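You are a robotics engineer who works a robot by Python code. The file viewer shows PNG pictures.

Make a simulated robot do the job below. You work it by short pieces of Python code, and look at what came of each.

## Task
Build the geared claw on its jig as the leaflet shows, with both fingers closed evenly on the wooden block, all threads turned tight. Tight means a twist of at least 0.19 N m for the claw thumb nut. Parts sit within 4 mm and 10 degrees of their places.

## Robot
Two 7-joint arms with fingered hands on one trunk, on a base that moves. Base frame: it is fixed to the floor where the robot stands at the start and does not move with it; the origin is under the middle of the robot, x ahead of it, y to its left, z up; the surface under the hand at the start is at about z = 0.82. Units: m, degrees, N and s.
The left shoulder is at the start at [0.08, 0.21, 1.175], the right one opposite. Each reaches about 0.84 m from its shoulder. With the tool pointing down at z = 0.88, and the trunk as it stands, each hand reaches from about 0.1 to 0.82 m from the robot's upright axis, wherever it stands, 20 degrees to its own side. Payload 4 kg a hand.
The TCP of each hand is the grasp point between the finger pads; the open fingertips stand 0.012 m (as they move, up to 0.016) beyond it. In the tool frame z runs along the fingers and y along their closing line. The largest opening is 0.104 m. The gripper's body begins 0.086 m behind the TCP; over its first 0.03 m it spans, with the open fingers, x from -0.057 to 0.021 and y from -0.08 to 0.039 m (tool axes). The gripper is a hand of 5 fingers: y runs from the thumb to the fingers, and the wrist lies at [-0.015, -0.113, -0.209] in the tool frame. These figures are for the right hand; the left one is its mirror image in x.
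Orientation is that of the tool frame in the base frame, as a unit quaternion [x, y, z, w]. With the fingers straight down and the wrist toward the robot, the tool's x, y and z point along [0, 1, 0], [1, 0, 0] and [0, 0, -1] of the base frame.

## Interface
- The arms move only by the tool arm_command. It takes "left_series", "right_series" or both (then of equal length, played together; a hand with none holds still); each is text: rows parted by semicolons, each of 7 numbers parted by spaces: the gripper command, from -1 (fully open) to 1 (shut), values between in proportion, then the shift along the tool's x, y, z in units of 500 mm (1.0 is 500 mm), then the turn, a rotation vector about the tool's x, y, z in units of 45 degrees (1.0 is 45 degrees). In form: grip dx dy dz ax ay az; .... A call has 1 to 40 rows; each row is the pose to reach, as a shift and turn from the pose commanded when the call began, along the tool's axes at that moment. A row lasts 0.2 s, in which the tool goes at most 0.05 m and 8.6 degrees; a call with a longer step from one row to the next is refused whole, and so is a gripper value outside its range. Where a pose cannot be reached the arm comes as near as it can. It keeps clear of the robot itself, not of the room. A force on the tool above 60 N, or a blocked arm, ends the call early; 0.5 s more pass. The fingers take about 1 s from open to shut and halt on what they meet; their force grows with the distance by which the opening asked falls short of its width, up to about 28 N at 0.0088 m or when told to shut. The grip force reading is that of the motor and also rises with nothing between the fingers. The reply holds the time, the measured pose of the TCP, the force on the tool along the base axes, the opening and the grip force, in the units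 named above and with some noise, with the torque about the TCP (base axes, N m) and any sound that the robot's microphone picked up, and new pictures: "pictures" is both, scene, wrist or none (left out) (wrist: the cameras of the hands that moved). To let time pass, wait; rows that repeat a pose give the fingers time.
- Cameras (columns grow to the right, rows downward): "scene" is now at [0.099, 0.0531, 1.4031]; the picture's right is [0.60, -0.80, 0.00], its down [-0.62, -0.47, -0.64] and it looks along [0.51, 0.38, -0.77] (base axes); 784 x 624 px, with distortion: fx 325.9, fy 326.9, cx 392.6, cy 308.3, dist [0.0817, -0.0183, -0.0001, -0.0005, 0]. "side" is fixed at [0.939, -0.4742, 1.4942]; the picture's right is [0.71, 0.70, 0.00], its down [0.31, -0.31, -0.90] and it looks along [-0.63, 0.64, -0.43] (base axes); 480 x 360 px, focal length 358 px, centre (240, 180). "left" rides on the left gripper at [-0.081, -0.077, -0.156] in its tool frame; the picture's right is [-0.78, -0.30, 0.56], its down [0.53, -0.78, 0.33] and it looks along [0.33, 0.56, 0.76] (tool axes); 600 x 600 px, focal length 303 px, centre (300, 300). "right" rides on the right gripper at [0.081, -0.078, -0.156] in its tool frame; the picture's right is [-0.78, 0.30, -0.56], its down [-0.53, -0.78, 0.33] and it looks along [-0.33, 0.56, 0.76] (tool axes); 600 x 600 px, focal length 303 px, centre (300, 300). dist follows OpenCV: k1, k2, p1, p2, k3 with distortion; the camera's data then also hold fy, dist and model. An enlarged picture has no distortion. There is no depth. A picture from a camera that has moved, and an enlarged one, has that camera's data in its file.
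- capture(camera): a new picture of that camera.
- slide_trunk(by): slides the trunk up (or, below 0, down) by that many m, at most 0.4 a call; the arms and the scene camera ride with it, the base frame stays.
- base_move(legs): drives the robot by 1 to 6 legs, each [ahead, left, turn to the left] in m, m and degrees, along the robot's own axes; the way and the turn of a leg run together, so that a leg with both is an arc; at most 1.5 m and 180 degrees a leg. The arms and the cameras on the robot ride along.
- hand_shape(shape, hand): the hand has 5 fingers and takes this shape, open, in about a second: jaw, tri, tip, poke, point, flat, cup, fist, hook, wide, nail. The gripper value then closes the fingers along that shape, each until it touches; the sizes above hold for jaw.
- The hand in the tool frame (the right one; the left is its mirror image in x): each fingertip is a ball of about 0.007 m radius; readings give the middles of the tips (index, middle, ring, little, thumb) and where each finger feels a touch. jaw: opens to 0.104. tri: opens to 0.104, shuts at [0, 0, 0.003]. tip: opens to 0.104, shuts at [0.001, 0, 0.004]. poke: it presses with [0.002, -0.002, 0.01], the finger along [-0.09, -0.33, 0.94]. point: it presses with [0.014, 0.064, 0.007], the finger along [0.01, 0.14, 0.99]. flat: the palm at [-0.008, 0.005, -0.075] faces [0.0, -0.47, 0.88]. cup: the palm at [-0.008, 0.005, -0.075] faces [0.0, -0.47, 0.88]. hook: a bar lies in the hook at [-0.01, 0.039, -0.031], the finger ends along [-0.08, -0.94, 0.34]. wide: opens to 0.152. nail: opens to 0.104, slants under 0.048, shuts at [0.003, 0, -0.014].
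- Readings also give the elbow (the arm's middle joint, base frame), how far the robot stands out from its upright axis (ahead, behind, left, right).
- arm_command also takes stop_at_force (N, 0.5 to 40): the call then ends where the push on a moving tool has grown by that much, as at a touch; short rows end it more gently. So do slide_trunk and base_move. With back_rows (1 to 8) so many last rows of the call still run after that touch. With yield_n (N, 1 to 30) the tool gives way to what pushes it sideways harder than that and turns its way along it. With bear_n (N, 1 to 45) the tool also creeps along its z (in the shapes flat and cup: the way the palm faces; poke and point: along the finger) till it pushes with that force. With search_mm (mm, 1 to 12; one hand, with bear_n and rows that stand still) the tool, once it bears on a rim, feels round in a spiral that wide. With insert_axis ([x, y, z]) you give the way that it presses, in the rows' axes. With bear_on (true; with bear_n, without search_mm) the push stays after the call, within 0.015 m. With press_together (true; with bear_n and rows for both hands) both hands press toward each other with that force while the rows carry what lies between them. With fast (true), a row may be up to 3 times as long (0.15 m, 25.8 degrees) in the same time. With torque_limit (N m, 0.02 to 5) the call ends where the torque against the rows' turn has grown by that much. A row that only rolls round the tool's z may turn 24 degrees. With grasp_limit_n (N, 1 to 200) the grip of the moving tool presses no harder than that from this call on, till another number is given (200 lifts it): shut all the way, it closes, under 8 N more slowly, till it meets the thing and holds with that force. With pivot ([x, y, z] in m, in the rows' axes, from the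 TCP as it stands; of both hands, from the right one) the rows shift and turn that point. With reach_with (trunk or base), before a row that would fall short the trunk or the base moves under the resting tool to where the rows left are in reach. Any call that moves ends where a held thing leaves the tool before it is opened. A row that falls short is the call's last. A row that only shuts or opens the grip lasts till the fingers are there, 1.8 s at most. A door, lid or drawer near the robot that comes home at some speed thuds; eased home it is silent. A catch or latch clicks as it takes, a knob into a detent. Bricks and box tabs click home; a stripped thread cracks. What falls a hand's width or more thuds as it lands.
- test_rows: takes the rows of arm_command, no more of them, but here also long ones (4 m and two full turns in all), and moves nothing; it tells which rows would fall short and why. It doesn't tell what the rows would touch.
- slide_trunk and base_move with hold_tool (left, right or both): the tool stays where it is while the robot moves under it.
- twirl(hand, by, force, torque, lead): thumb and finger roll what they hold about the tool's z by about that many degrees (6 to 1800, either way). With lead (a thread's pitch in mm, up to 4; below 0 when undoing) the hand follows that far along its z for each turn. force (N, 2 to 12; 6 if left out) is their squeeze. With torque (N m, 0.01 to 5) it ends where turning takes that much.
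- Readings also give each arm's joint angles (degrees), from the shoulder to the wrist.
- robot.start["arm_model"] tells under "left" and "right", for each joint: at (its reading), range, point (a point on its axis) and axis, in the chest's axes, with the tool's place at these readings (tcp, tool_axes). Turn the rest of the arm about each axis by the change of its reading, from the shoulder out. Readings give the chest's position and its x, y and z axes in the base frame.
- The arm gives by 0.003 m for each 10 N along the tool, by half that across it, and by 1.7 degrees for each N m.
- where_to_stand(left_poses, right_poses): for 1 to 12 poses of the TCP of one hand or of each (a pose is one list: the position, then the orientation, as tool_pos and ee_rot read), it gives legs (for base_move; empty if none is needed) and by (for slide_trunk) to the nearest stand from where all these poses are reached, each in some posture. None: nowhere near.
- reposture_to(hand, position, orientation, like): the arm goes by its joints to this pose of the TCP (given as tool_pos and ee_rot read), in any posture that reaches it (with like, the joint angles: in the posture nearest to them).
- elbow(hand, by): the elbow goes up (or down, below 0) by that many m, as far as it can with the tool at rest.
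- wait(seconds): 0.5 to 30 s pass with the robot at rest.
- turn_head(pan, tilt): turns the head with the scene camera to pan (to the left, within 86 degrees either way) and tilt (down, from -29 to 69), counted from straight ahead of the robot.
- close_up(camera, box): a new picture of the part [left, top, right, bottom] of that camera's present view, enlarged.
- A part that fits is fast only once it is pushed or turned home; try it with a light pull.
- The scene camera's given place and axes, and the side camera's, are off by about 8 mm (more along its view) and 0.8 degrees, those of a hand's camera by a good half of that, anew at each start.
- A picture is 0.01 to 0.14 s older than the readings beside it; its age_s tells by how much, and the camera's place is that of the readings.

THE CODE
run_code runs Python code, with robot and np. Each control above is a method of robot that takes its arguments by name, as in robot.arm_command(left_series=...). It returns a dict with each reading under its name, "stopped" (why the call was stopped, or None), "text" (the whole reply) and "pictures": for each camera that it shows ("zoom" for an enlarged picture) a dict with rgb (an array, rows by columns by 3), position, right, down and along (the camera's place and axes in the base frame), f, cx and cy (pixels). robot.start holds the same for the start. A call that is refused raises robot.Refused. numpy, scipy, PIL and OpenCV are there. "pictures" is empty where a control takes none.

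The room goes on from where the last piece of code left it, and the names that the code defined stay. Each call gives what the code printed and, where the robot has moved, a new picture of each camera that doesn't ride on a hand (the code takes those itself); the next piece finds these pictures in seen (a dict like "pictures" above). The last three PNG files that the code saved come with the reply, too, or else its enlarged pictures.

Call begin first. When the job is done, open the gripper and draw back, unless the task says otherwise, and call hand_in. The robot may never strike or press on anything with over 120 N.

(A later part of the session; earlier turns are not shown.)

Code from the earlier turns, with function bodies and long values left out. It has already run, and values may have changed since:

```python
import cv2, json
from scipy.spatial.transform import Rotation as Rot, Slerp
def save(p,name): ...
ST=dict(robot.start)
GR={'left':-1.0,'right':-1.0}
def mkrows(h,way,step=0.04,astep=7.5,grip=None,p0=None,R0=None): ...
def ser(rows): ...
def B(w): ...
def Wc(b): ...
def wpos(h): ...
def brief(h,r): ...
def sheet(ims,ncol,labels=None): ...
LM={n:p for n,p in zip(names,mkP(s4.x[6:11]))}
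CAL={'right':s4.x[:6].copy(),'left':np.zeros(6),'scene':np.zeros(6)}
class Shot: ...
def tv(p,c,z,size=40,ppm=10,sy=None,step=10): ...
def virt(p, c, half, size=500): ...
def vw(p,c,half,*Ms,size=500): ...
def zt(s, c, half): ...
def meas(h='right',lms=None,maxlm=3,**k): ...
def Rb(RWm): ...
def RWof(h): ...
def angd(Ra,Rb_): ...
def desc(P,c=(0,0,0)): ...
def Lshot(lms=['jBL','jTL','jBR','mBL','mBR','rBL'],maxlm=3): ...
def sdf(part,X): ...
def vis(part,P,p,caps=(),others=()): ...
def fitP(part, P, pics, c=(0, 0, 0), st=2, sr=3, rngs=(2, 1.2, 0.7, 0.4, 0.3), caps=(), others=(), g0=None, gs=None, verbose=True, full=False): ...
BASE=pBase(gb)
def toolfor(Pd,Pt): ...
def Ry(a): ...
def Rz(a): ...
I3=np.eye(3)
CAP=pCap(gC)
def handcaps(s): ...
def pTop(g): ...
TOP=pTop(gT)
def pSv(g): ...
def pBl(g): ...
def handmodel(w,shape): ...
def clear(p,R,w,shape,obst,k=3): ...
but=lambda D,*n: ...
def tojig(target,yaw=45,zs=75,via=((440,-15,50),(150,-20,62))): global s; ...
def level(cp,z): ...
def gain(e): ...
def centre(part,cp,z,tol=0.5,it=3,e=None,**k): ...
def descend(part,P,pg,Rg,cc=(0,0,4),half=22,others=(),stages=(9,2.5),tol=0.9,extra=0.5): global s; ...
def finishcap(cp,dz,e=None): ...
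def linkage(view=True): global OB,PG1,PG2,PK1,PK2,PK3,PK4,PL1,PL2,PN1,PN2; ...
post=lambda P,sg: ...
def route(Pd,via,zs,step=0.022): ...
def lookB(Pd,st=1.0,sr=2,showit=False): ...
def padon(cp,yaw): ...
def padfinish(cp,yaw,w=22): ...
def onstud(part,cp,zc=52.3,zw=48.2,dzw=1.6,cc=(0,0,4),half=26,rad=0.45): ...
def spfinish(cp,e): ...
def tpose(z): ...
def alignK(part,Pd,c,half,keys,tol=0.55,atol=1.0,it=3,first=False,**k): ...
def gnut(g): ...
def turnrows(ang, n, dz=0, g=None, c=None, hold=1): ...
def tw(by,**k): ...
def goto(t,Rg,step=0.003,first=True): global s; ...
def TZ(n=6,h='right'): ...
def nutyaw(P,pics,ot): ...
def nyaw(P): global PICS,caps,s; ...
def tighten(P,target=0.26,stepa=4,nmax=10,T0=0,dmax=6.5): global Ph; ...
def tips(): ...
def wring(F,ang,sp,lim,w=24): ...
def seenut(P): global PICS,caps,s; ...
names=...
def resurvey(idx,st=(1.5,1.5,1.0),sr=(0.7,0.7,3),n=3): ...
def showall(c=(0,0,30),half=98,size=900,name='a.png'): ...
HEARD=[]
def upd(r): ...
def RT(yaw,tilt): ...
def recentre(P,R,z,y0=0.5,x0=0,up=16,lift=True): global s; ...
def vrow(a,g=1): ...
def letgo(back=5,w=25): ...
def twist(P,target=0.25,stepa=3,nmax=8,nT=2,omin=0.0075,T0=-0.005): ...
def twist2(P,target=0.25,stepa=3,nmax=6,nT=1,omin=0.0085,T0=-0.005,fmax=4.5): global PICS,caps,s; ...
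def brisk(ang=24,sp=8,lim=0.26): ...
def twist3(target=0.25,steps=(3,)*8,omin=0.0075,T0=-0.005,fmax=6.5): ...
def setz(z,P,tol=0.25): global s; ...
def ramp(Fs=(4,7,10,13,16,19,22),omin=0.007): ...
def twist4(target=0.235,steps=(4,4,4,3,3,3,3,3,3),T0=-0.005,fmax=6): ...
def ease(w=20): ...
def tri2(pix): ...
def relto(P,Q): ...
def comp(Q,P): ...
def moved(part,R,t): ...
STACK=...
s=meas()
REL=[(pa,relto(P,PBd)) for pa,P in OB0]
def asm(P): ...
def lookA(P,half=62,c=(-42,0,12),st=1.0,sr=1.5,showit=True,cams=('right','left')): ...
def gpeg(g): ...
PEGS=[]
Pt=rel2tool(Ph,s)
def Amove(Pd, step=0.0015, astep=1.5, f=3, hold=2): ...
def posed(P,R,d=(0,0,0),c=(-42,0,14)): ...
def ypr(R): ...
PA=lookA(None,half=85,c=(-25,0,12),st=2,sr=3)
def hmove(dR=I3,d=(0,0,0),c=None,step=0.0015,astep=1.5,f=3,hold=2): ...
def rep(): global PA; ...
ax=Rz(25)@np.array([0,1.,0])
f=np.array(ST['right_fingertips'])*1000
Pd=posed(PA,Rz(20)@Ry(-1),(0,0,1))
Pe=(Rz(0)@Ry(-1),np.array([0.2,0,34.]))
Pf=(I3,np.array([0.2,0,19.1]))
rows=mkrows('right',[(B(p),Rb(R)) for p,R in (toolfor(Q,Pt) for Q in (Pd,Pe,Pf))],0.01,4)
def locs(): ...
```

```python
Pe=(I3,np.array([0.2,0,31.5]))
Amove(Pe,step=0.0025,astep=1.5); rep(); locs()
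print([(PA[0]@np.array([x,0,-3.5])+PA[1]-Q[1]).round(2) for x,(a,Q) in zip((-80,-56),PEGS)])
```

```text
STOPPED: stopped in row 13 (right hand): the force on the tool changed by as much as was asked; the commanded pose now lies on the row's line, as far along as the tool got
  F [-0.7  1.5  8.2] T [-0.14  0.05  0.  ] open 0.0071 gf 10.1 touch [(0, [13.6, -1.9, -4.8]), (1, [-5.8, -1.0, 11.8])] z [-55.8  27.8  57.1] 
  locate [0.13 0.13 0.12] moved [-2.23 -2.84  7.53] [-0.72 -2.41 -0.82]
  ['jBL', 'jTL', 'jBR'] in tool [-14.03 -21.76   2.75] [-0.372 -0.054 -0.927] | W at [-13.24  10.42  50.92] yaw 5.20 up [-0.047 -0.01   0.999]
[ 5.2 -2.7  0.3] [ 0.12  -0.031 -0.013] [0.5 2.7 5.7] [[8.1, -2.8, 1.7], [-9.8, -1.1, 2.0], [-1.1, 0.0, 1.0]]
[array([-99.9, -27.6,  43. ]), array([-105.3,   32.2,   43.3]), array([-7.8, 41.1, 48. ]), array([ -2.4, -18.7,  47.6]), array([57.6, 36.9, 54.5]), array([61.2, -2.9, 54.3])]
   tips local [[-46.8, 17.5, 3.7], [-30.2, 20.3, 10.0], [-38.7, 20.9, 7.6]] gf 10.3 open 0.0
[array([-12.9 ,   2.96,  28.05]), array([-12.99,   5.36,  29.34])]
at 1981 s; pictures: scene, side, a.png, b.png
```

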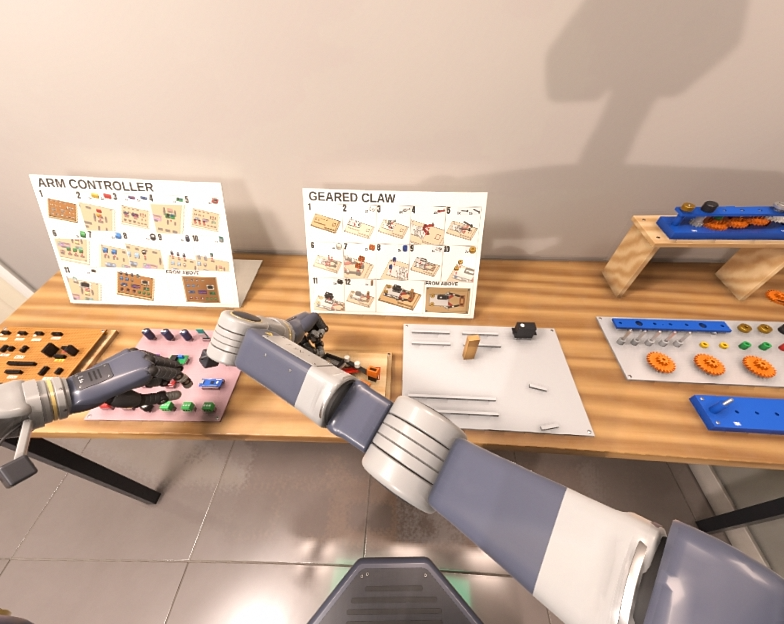

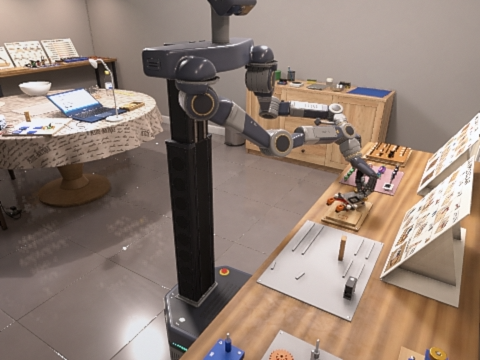

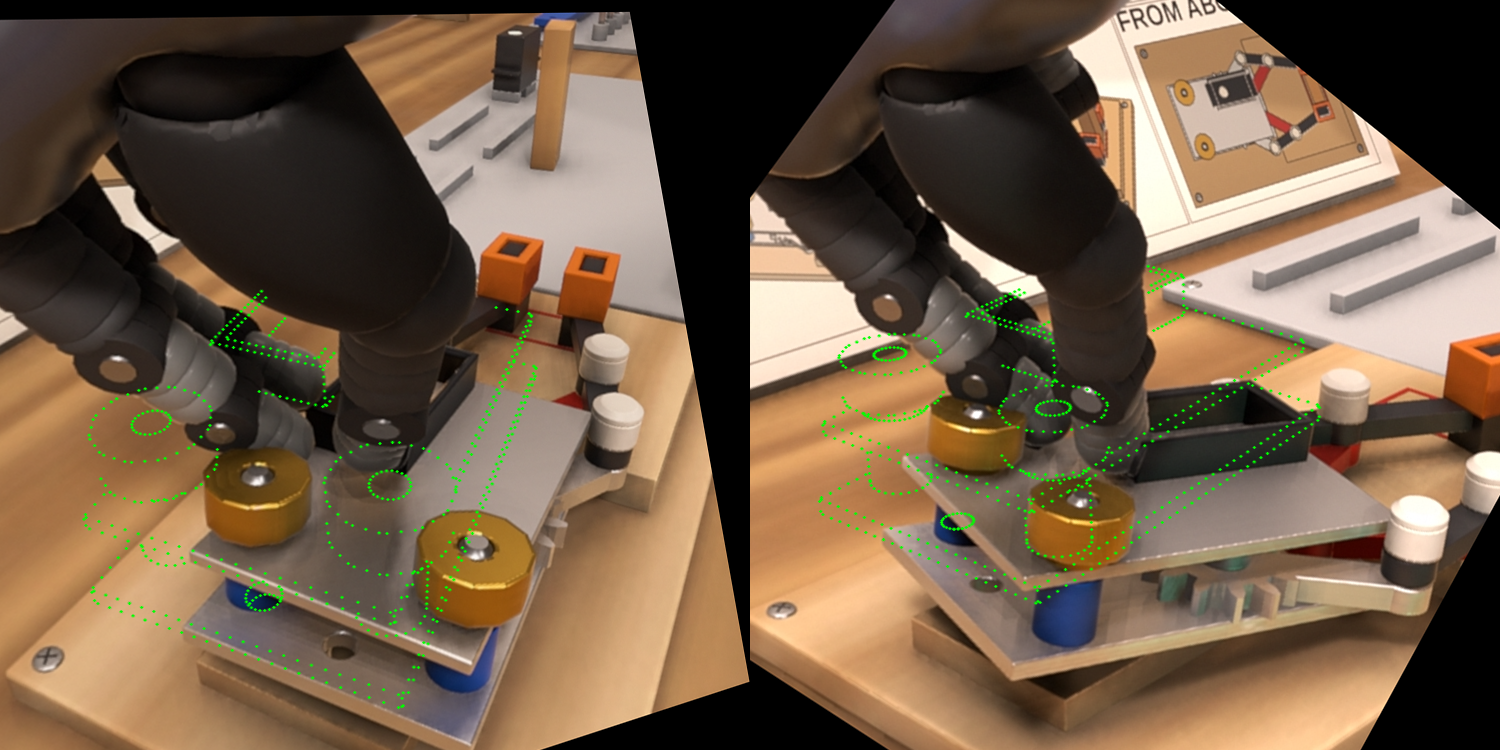

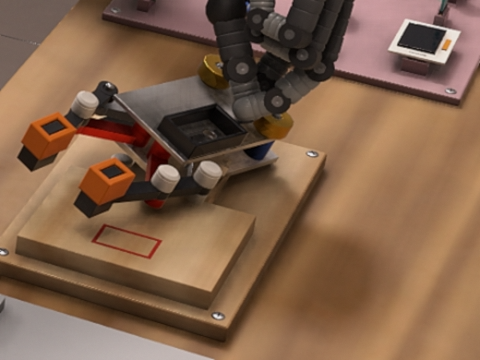

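```python
s=meas(); L=Lshot(); caps=handcaps(s); c0=[-10,-10,30]
PICS=[zt(s,c0,105),zt(L,c0,105)]
save(sheet([vw(p_,c0,103,size=900) for p_ in PICS],2),'a.png')
z=robot.close_up(camera='side',box=[305,170,395,238])['pictures']['zoom']; save(cv2.resize(z['rgb'],None,fx=2,fy=2,interpolation=cv2.INTER_CUBIC),'b.png'); print(HEARD,s.p,tips(),ST.get('right_touch'))
```

```text
[] [-53.9002  27.4527  52.6474] [[8.1, -2.8, 1.7], [-9.8, -1.1, 2.0], [-1.1, 0.0, 1.0]] None
at 1986 s; pictures: a.png, b.png
```

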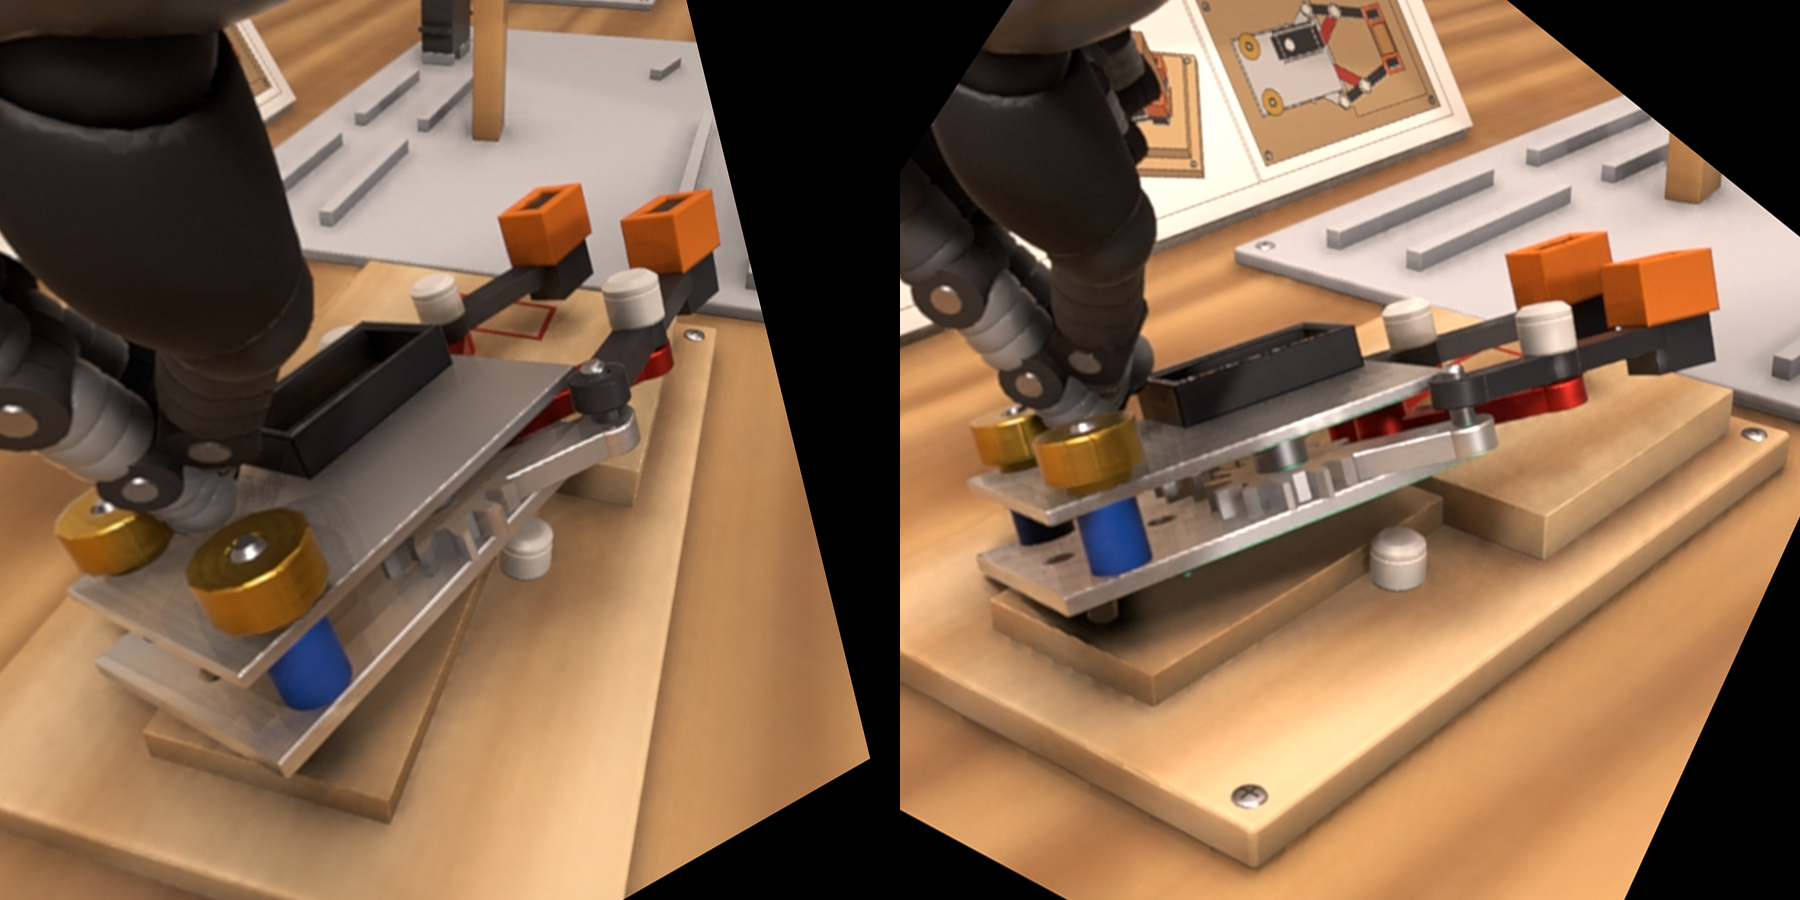

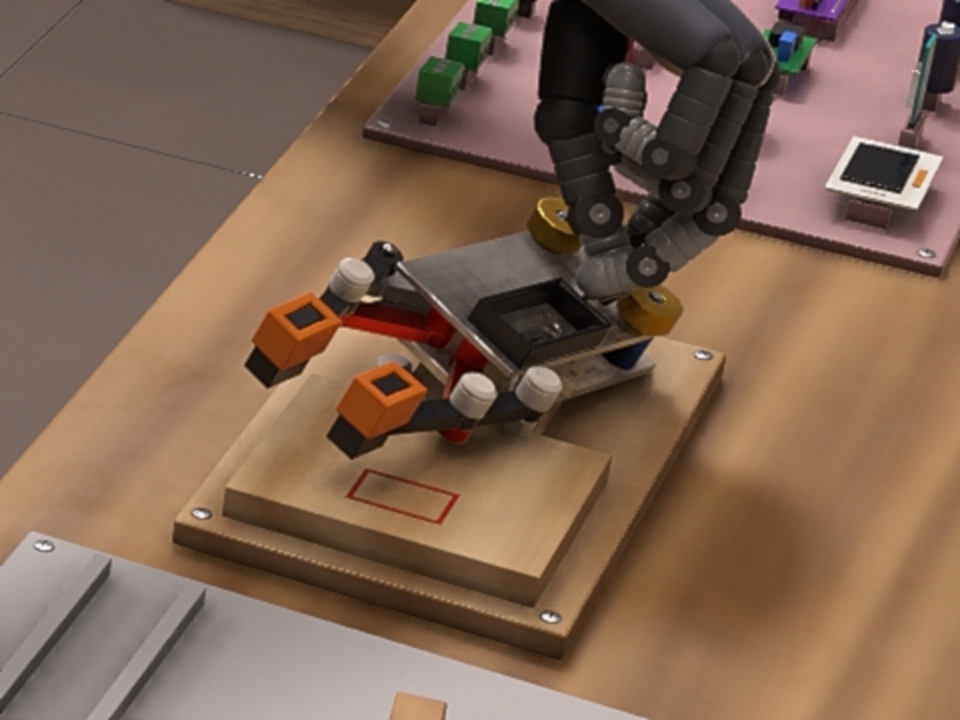

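```python
import inspect
s=meas(); L_=Lshot(); print(s.p, ypr(s.Rt), [o[0] for o in s.ob], tips())
c=(-30,0,28)
ims=[vw(zt(s,c,95),c,92,size=750), vw(zt(L_,c,95),c,92,size=750)]
save(sheet(ims,2),'a.png')
z=robot.close_up(camera='side',box=[325,180,395,235])['pictures']['zoom']; save(z,'b.png')
```

```text
[-54.0602  27.0721  51.9748] [-170.8   23.9 -176.8] ['jBL', 'jTL', 'jBR'] [[8.1, -2.8, 1.7], [-9.8, -1.1, 2.0], [-1.1, 0.0, 1.0]]
at 1990 s; pictures: a.png, b.png
```

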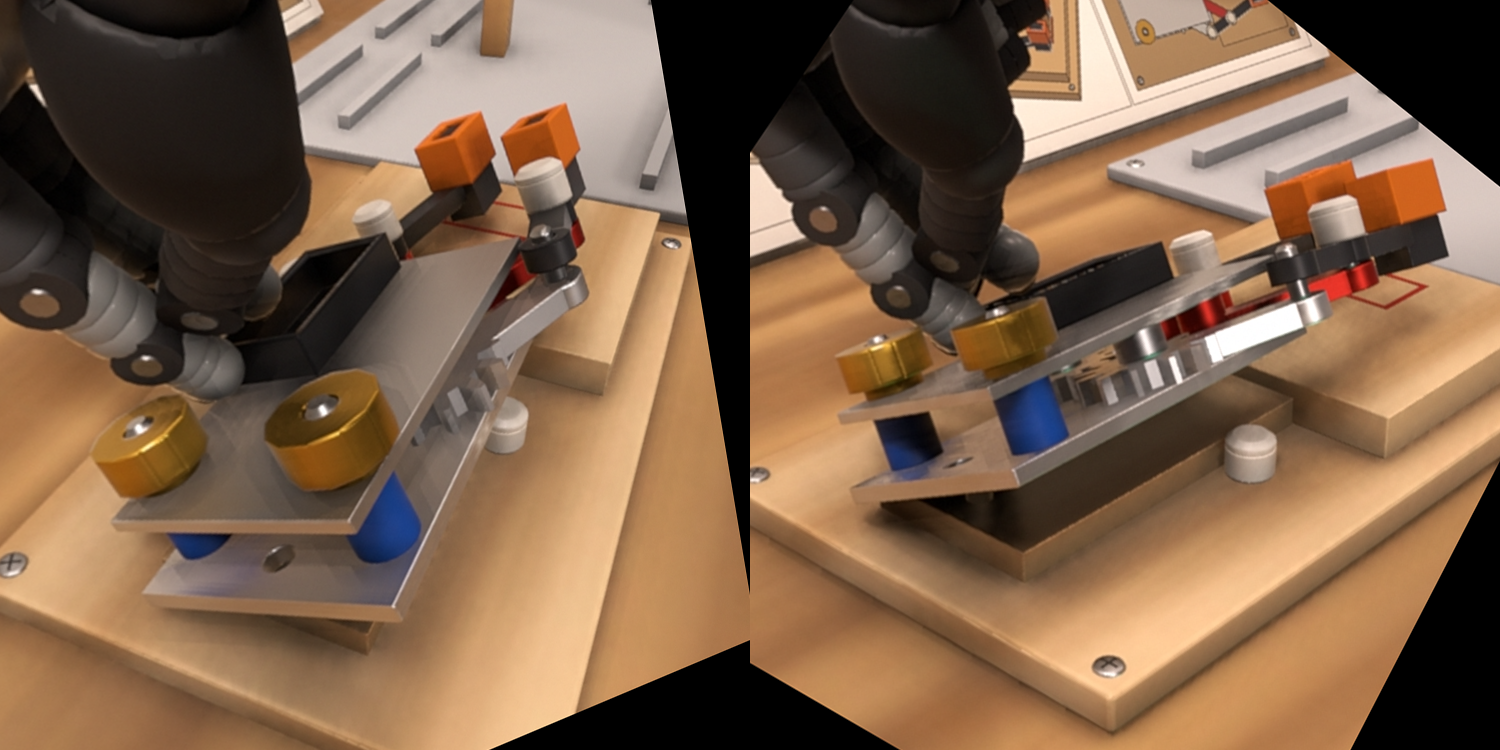

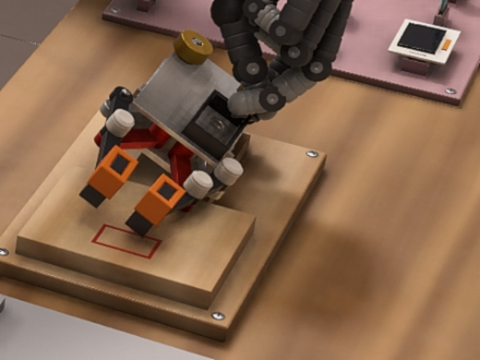

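```python
vR=virt(zt(s,c,95),c,92,750); vL=virt(zt(L_,c,95),c,92,750)
for n,a,b in [('base nr top',(400,603),(265,458)),('base fr top',(148,593),(103,487)),('top nr',(354,525),(243,385)),('top fr',(116,519),(91,410)),('nut2',(320,408),(254,306)),('nut1',(138,425),(128,341)),('cap',(503,412),(500,438))]:
    print(n,tri2([(vR,a),(vL,b)]).round(1))
print(BASE[:2]); print(TOP[:2]); print([ (n,desc(Q)) for n,(pa,Q) in zip(names,REL)])
```

```text
base nr top [-102.   -34.8   48. ]
base fr top [-101.1   18.7   20.1]
top nr [-99.6 -26.3  60.3]
top fr [-98.2  24.4  36.6]
nut2 [-85.1 -14.4  68.6]
nut1 [-84.4  26.8  48.1]
cap [-18.3 -30.2  16.7]
[{'t': 'p', 'p': array([[-90., -30.],
       [  8., -30.],
       [  8.,  30.],
       [-90.,  30.]]), 'z': (np.float64(-3.5267481825343925), 0), 'step': 2.5}, {'t': 'c', 'c': array([-80.,   0.]), 'r': np.float64(3.2561831772897505), 'z': (np.float64(-3.5267481825343925), 0), 'neg': True}]
[{'t': 'p', 'p': array([[-87.446 , -28.3098],
       [  4.4079, -28.3098],
       [  4.4079,  28.3098],
       [-87.446 ,  28.3098]]), 'z': (0, np.float64(2.711571810833334)), 'step': 2.5}, {'t': 'c', 'c': array([-74.,  22.]), 'r': np.float64(3.426586699165564), 'z': (0, np.float64(2.711571810833334)), 'neg': True, 'bot': False}]
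[('base', 'at [-0.03  0.03 -0.53] yaw 0.14 up [0.005 0.    1.   ]'), ('gear1', 'at [-32.49  14.66   0.45] yaw 36.94 up [0.    0.003 1.   ]'), ('gear2', 'at [-31.6  -15.35   0.6 ] yaw -32.03 up [-0.01 -0.01  1.  ]'), ('link1', 'at [-0.14  9.1   0.23] yaw 39.49 up [ 0.016 -0.042  0.999]'), ('link2', 'at [-0.04 -8.86  0.32] yaw -29.97 up [-0.019 -0.028  0.999]'), ('fin1', 'at [-0.65 38.92  7.12] yaw 2.33 up [ 0.013 -0.008  1.   ]'), ('fin2', 'at [  2.45 -36.32   6.73] yaw 2.90 up [ 0.003 -0.01   1.   ]'), ('cap1', 'at [29.81 33.05 13.28] yaw 0.40 up [-0.043 -0.019  0.999]'), ('cap2', 'at [-0.35 38.88 13.27] yaw 0.26 up [-0.022 -0.019  1.   ]'), ('cap3', 'at [ 32.93 -27.45  13.18] yaw 0.29 up [-0.047 -0.009  0.999]'), ('cap4', 'at [  2.88 -36.1   12.94] yaw -0.56 up [-0.032 -0.003  0.999]'), ('pad1', 'at [71.86 24.1  12.57] yaw 3.12 up [ 0.    -0.003  1.   ]'), ('pad2', 'at [ 73.65 -15.05  12.56] yaw 3.80 up [-0.004 -0.01   1.   ]'), ('sp1', 'at [-74.32  21.68   0.2 ] yaw -6.88 up [-0.003  0.03   1.   ]'), ('sp2', 'at [-74.32 -22.72   0.07] yaw -0.11 up [0.007 0.041 0.999]'), ('top', 'at [-0.18  0.35 14.43] yaw -0.08 up [-0.    -0.012  1.   ]'), ('nut1', 'at [-74.07  21.67  20.25] yaw -0.85 up [-0.003 -0.003  1.   ]'), ('nut2', 'at [-74.17 -22.29  20.19] yaw 29.89 up [-0.004 -0.005  1.   ]')]
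at 1994 s; pictures: 6652_zoom.png, 6653_zoom.png
```

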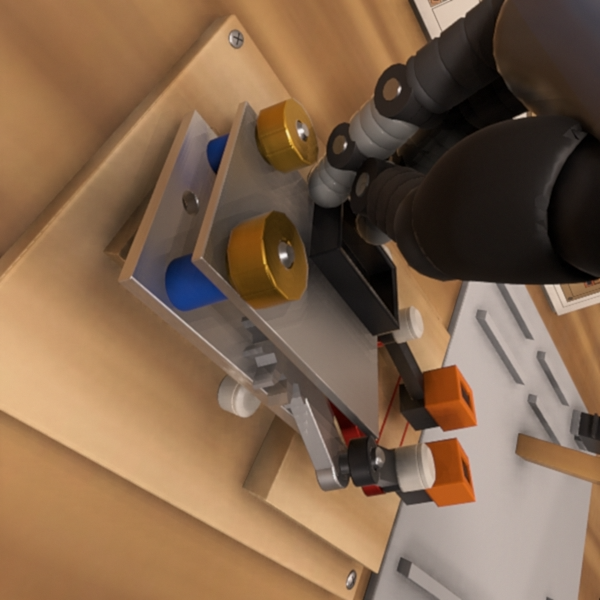

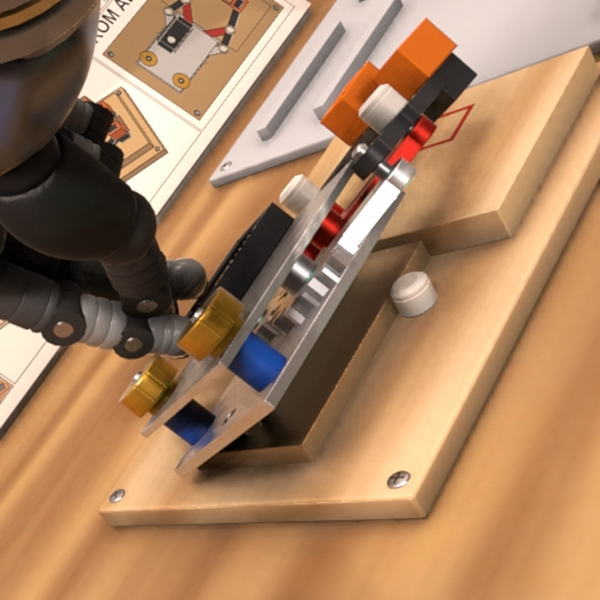

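```python
Xl=np.array([(-90,-30,0),(-90,30,0),(-87.6,-28,17.2),(-87.6,28.6,17.2),(-74,-22,30),(-74,22,30)],float)
Xw=np.array([tri2([(vR,a),(vL,b)]) for a,b in [((400,603),(265,458)),((148,593),(103,487)),((354,525),(243,385)),((116,519),(91,410)),((320,408),(254,306)),((138,425),(128,341))]])
Rr,_=Rot.align_vectors(Xw-Xw.mean(0),Xl-Xl.mean(0)); Rr=Rr.as_matrix(); P0=(Rr,Xw.mean(0)-Rr@Xl.mean(0)); print(ypr(Rr),P0[1].round(1))
PA=lookA(P0,half=85,c=(-45,0,12),st=2,sr=4); print(ypr(PA[0]))
print([(PA[0]@np.array(q)+PA[1]).round(1) for q in ((-90,-30,-3.5),(-90,30,-3.5),(8,30,-3.5),(8,-30,-3.5),(-80,0,-3.5),(-56,0,-3.5),(73,20,0),(73,-20,0))]); locs()
print([ (PA[0].T@(np.r_[q[:2],22.7]-PA[1])).round(1) for q in [(-79.76,0.27),(-55.79,0.04)]])
```

```text
[ -1.6   2.  -27. ] [-12.  -10.6  30. ]
  locate [0.38 0.37 0.3 ] moved [1.06 1.9  0.29] [ 1.32 -2.73  0.33]
  ['jBL', 'jTL', 'jBR'] in tool [  9.11 -28.01   7.79] [-0.428  0.383 -0.819] | W at [-10.34  -8.16  32.3 ] yaw -1.29 up [-0.001  0.433  0.901]
[ -1.3  -0.7 -25.7]
[array([-101.1,  -34.7,   41.1]), array([-99.5,  19.4,  15.1]), array([-1.6, 17.2, 16.3]), array([ -3.1, -36.9,  42.2]), array([-90.3,  -7.9,  28.2]), array([-66.3,  -8.4,  28.5]), array([63.1,  8.2, 24.5]), array([ 62.1, -27.8,  41.8])]
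   tips local [[-50.5, 20.4, 27.1], [-34.5, 21.7, 35.1], [-43.0, 22.5, 32.7]] gf 10.3 open 0.0
[array([-69.7,  10. ,  -5. ]), array([-45.7,  10.4,  -5.1])]
at 1997 s; pictures: a.png
```

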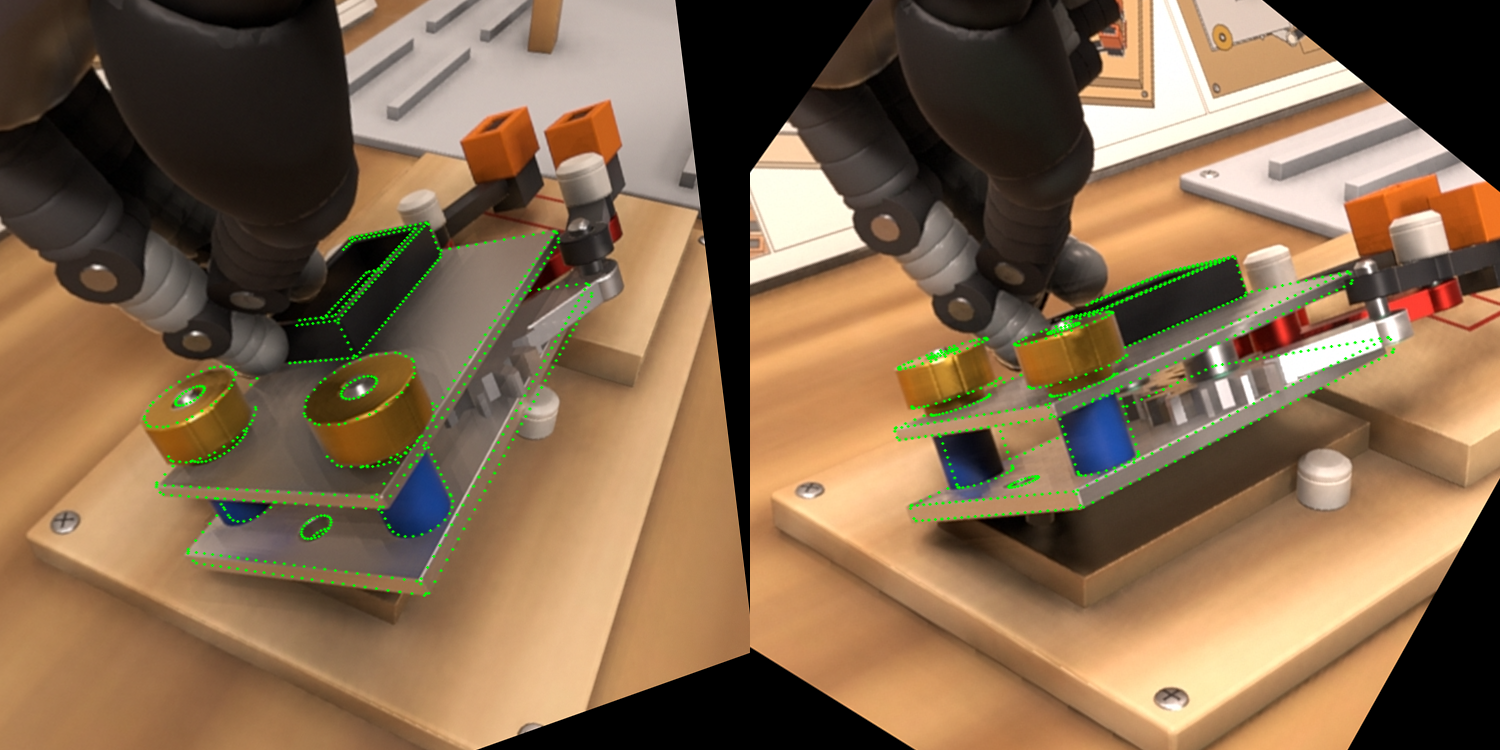

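```python
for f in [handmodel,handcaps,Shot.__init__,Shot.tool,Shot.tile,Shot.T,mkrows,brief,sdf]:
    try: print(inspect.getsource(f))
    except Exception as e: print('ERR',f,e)
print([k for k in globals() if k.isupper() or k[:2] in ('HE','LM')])
print(CAP)
try: print({k:np.round(Wc(v),1) if np.shape(v)==(3,) else v for k,v in LM.items()})
except Exception as e: print(e)
```

```text
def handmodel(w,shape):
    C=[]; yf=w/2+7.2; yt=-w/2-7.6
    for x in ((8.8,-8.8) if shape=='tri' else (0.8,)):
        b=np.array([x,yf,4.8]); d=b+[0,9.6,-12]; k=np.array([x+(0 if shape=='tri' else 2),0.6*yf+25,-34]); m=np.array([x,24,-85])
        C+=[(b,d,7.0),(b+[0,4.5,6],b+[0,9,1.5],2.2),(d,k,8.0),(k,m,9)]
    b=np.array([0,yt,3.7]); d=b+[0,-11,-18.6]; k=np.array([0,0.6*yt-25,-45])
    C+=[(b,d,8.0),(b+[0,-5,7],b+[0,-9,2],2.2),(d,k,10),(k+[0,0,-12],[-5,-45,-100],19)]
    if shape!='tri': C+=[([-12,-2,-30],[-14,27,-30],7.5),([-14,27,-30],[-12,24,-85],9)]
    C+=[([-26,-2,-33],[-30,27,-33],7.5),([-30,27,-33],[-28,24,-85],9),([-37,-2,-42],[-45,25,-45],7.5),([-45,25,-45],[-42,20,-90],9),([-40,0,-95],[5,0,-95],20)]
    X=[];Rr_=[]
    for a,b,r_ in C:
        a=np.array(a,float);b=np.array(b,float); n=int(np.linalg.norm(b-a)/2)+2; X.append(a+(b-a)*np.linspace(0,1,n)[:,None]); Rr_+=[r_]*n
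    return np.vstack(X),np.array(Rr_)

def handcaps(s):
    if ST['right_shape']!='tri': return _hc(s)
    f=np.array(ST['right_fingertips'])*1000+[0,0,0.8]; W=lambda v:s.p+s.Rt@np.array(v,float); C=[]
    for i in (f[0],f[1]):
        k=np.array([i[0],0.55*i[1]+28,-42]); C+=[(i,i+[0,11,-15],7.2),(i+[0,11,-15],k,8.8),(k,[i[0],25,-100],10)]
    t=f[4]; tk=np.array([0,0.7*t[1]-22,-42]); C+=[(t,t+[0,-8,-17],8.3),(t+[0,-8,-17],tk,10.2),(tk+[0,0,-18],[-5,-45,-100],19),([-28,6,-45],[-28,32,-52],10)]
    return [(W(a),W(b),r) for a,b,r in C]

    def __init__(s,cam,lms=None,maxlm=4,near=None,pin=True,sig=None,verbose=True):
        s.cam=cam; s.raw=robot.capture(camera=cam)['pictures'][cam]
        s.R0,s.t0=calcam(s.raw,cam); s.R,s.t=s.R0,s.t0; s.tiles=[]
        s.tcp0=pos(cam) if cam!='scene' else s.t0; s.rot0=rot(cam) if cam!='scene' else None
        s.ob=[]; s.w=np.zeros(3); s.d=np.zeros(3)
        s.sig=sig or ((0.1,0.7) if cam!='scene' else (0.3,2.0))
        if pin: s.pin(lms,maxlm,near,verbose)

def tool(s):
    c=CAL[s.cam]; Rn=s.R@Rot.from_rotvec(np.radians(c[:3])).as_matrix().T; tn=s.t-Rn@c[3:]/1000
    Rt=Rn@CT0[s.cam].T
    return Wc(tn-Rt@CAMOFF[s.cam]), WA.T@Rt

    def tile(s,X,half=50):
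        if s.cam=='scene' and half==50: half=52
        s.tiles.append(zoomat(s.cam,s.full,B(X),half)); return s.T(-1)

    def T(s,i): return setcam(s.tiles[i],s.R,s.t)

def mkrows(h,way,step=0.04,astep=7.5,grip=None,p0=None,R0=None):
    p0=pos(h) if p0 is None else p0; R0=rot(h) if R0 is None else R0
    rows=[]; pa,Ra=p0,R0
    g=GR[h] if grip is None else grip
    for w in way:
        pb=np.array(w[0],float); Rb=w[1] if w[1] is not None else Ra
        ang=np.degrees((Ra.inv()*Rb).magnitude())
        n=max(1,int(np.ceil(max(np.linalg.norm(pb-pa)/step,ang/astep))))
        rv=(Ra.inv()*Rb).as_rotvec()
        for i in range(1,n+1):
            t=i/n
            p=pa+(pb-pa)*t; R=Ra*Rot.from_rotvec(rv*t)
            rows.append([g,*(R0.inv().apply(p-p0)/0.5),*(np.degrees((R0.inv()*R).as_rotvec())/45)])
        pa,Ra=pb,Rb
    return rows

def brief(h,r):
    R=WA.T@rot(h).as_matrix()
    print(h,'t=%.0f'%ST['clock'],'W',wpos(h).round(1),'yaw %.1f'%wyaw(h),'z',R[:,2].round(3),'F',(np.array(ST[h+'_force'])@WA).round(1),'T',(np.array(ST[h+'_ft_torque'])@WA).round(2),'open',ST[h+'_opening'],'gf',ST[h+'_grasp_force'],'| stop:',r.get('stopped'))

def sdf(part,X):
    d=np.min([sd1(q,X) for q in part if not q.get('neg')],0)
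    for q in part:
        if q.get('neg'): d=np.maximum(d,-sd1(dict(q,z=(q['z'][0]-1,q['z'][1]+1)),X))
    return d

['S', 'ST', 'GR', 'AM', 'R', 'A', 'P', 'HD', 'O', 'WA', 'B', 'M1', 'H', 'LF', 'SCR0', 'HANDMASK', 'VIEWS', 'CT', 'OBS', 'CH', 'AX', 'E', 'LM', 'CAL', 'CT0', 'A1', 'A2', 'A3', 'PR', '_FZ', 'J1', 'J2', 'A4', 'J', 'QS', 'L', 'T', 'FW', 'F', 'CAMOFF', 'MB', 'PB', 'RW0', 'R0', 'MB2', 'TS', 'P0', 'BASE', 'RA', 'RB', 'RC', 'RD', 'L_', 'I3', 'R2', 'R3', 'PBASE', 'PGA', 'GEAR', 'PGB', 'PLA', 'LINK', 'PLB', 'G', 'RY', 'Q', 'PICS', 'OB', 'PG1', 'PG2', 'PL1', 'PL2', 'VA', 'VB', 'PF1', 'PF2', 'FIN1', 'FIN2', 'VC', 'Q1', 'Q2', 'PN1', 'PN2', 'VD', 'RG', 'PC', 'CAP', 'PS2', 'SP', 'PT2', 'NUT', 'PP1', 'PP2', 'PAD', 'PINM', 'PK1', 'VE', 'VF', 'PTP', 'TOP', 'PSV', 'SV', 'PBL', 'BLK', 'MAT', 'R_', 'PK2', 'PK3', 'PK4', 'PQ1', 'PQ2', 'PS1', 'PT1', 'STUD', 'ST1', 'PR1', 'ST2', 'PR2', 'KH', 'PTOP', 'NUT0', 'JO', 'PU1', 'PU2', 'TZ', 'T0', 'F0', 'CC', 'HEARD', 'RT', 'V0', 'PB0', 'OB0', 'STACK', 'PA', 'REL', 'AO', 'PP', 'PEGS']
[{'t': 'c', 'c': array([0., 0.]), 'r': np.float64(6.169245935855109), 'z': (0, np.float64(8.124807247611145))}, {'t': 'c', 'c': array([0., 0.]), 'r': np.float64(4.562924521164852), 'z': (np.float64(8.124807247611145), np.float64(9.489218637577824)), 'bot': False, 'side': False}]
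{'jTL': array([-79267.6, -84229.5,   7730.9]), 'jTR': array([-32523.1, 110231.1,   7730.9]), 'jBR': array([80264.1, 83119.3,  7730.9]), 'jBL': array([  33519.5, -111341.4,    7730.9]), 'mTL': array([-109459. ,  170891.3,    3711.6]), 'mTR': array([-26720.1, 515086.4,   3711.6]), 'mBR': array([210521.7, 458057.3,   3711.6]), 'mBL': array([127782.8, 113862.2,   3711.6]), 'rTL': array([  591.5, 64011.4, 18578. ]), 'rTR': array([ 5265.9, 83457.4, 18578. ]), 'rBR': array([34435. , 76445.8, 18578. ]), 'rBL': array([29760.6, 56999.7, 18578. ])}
at 1997 s; pictures: none, as the robot has not moved
```

```python
print({k:np.round(v,1).tolist() for k,v in LM.items()}); print({k:np.round(v,2).tolist() for k,v in CAL.items()})
s=meas(); L_=Lshot(); print([o[0] for o in L_.ob]); c=(-18,-30,14)
pR,pL=zt(s,c,30),zt(L_,c,30)
for z0 in (7.7,9.5):
    Q=fitP(CAP,(I3,np.array([-18.3,-30.2,z0])),[pR,pL],(0,0,5),2,0.01,(3,2,1.2,0.7,0.4),handcaps(s),[(STACK,PA)]); print(desc(Q))
PC4=Q
ims=[vw(p_,c,28,vis(CAP,PC4,p_,(),[(STACK,PA)]),size=700) for p_ in (pR,pL)]
save(sheet(ims,2),'a.png')
pl=zt(L_,(-40,-25,12),75); save(sheet([tv(pl,(-40,-25),15.6,size=140,ppm=8,sy=80),tv(pl,(-40,-25),7.7,size=140,ppm=8,sy=80)],1),'b.png')
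print(L_.tool()[0].round(1),wpos('left').round(1),angd(L_.tool()[1],RWof('left')).round(2), s.p.round(1),wpos('right').round(1))
```

```text
{'jTL': [-100.0, 58.0, 8.6], 'jTR': [100.0, 58.0, 8.6], 'jBR': [100.0, -58.0, 8.6], 'jBL': [-100.0, -58.0, 8.6], 'mTL': [141.0, 147.0, 4.5], 'mTR': [495.0, 147.0, 4.5], 'mBR': [495.0, -97.0, 4.5], 'mBL': [141.0, -97.0, 4.5], 'rTL': [62.8, 15.0, 19.4], 'rTR': [82.8, 15.0, 19.4], 'rBR': [82.8, -15.0, 19.4], 'rBL': [62.8, -15.0, 19.4]}
{'right': [0.1, -0.19, 0.27, -2.66, 3.75, 8.42], 'left': [0.71, 0.17, -0.57, 0.42, 0.34, 2.94], 'scene': [-0.21, 0.13, 0.68, 3.11, 0.85, 18.27]}
['jBL', 'jTL', 'rBL']
  fitP [-0.34 -0.5   0.82 -0.   -0.    0.  ]  score [0.61 0.59] [40, 68]
at [-18.64 -30.7    8.52] yaw 0.00 up [-0.  0.  1.]
  fitP [-0.36 -0.51 -0.95 -0.   -0.    0.  ]  score [0.6  0.59] [40, 68]
at [-18.66 -30.71   8.55] yaw 0.00 up [-0.  0.  1.]
[-265.2  -91.5  103.6] [-262.8  -90.5  104.2] [0.   0.06 0.04] [-54.2  27.1  52. ] [-54.6  27.7  52.3]
at 2002 s; pictures: a.png, b.png
```

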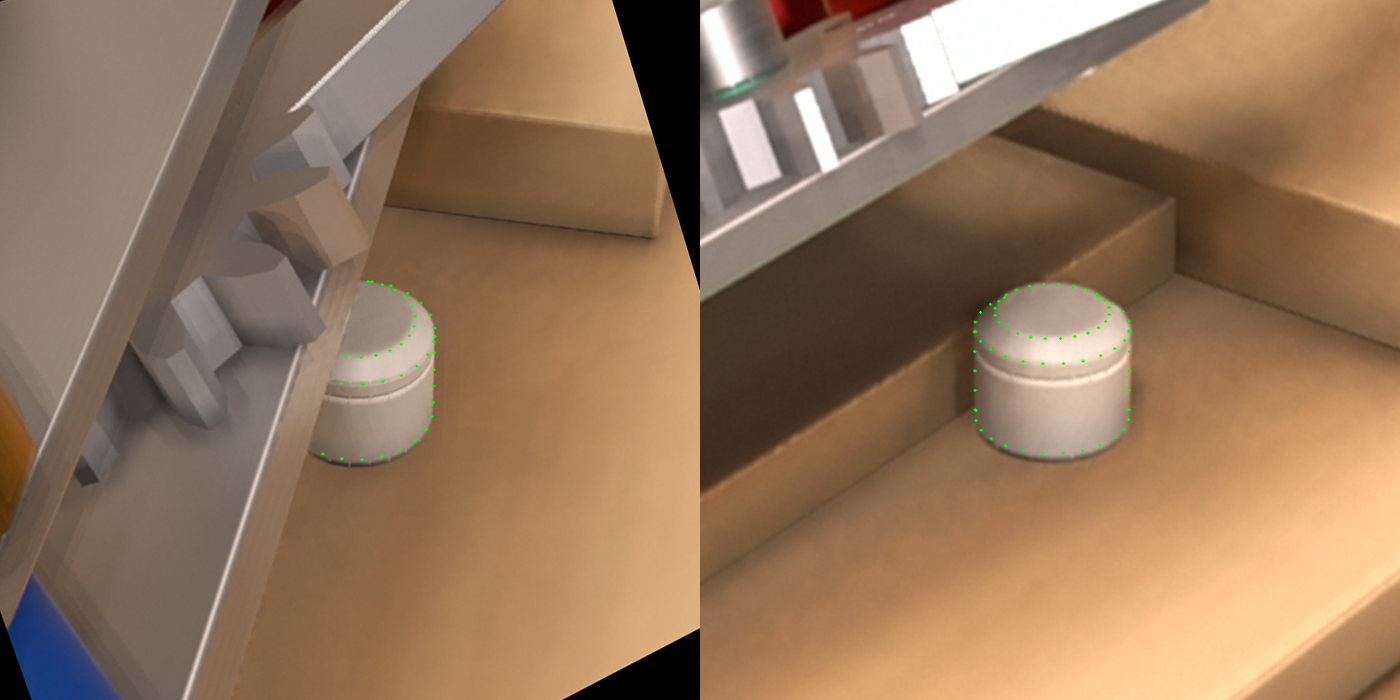

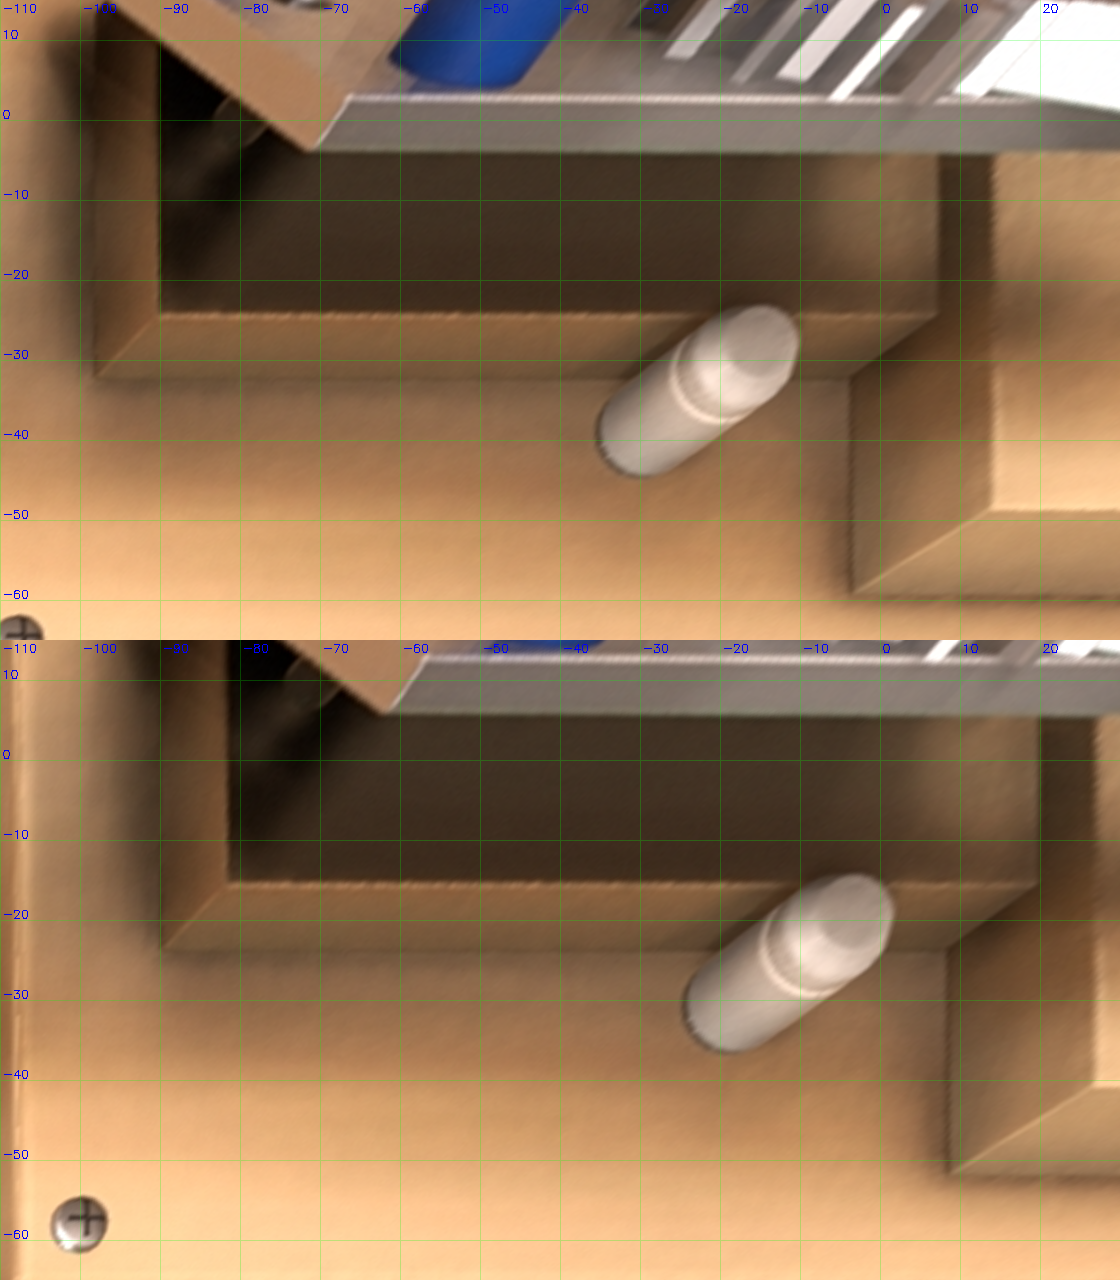

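```python
PL_obs=(wpos('left').copy(),RWof('left').copy()); qL_obs=list(ST['left_joints']) if 'left_joints' in ST else None
print([k for k in ST if k.startswith('left')])
r=upd(robot.hand_shape(shape='poke',hand='left')); GR['left']=-1
print((np.array(ST['left_fingertips'])*1000).round(1)); print(qL_obs)
print('right cam',Wc(s.t).round(0),'right wrist',(s.p+s.Rt@[-15,-113,-209]).round(0),'elbow',Wc(ST['right_elbow']).round(0),'L elbow',Wc(ST['left_elbow']).round(0))
p=robot.capture(camera='left')['pictures']['left']; q=robot.capture(camera='scene')['pictures']['scene']; 
save(sheet([p['rgb'],q['rgb']],2),'a.png'); save(robot.capture(camera='side')['pictures']['side'],'b.png')
```

```text
['left_tool_pos', 'left_ee_rot', 'left_force', 'left_ft_torque', 'left_opening', 'left_grasp_force', 'left_shape', 'left_fingertips', 'left_joint angles', 'left_elbow', 'left_mean force', "left joints allow a turn about the tool's z of"]
[[ -1.9   2.5   3.3]
 [  9.5  -3.1 -43.6]
 [ 25.   -6.6 -52.5]
 [ 38.2  -9.  -54.5]
 [-11.    0.8 -39. ]]
None
right cam [-174.  -61.  158.] right wrist [-110.  -84.  255.] elbow [ 148. -239.  270.] L elbow [-309. -501.  253.]
at 2008 s; pictures: scene, side, a.png, b.png
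```

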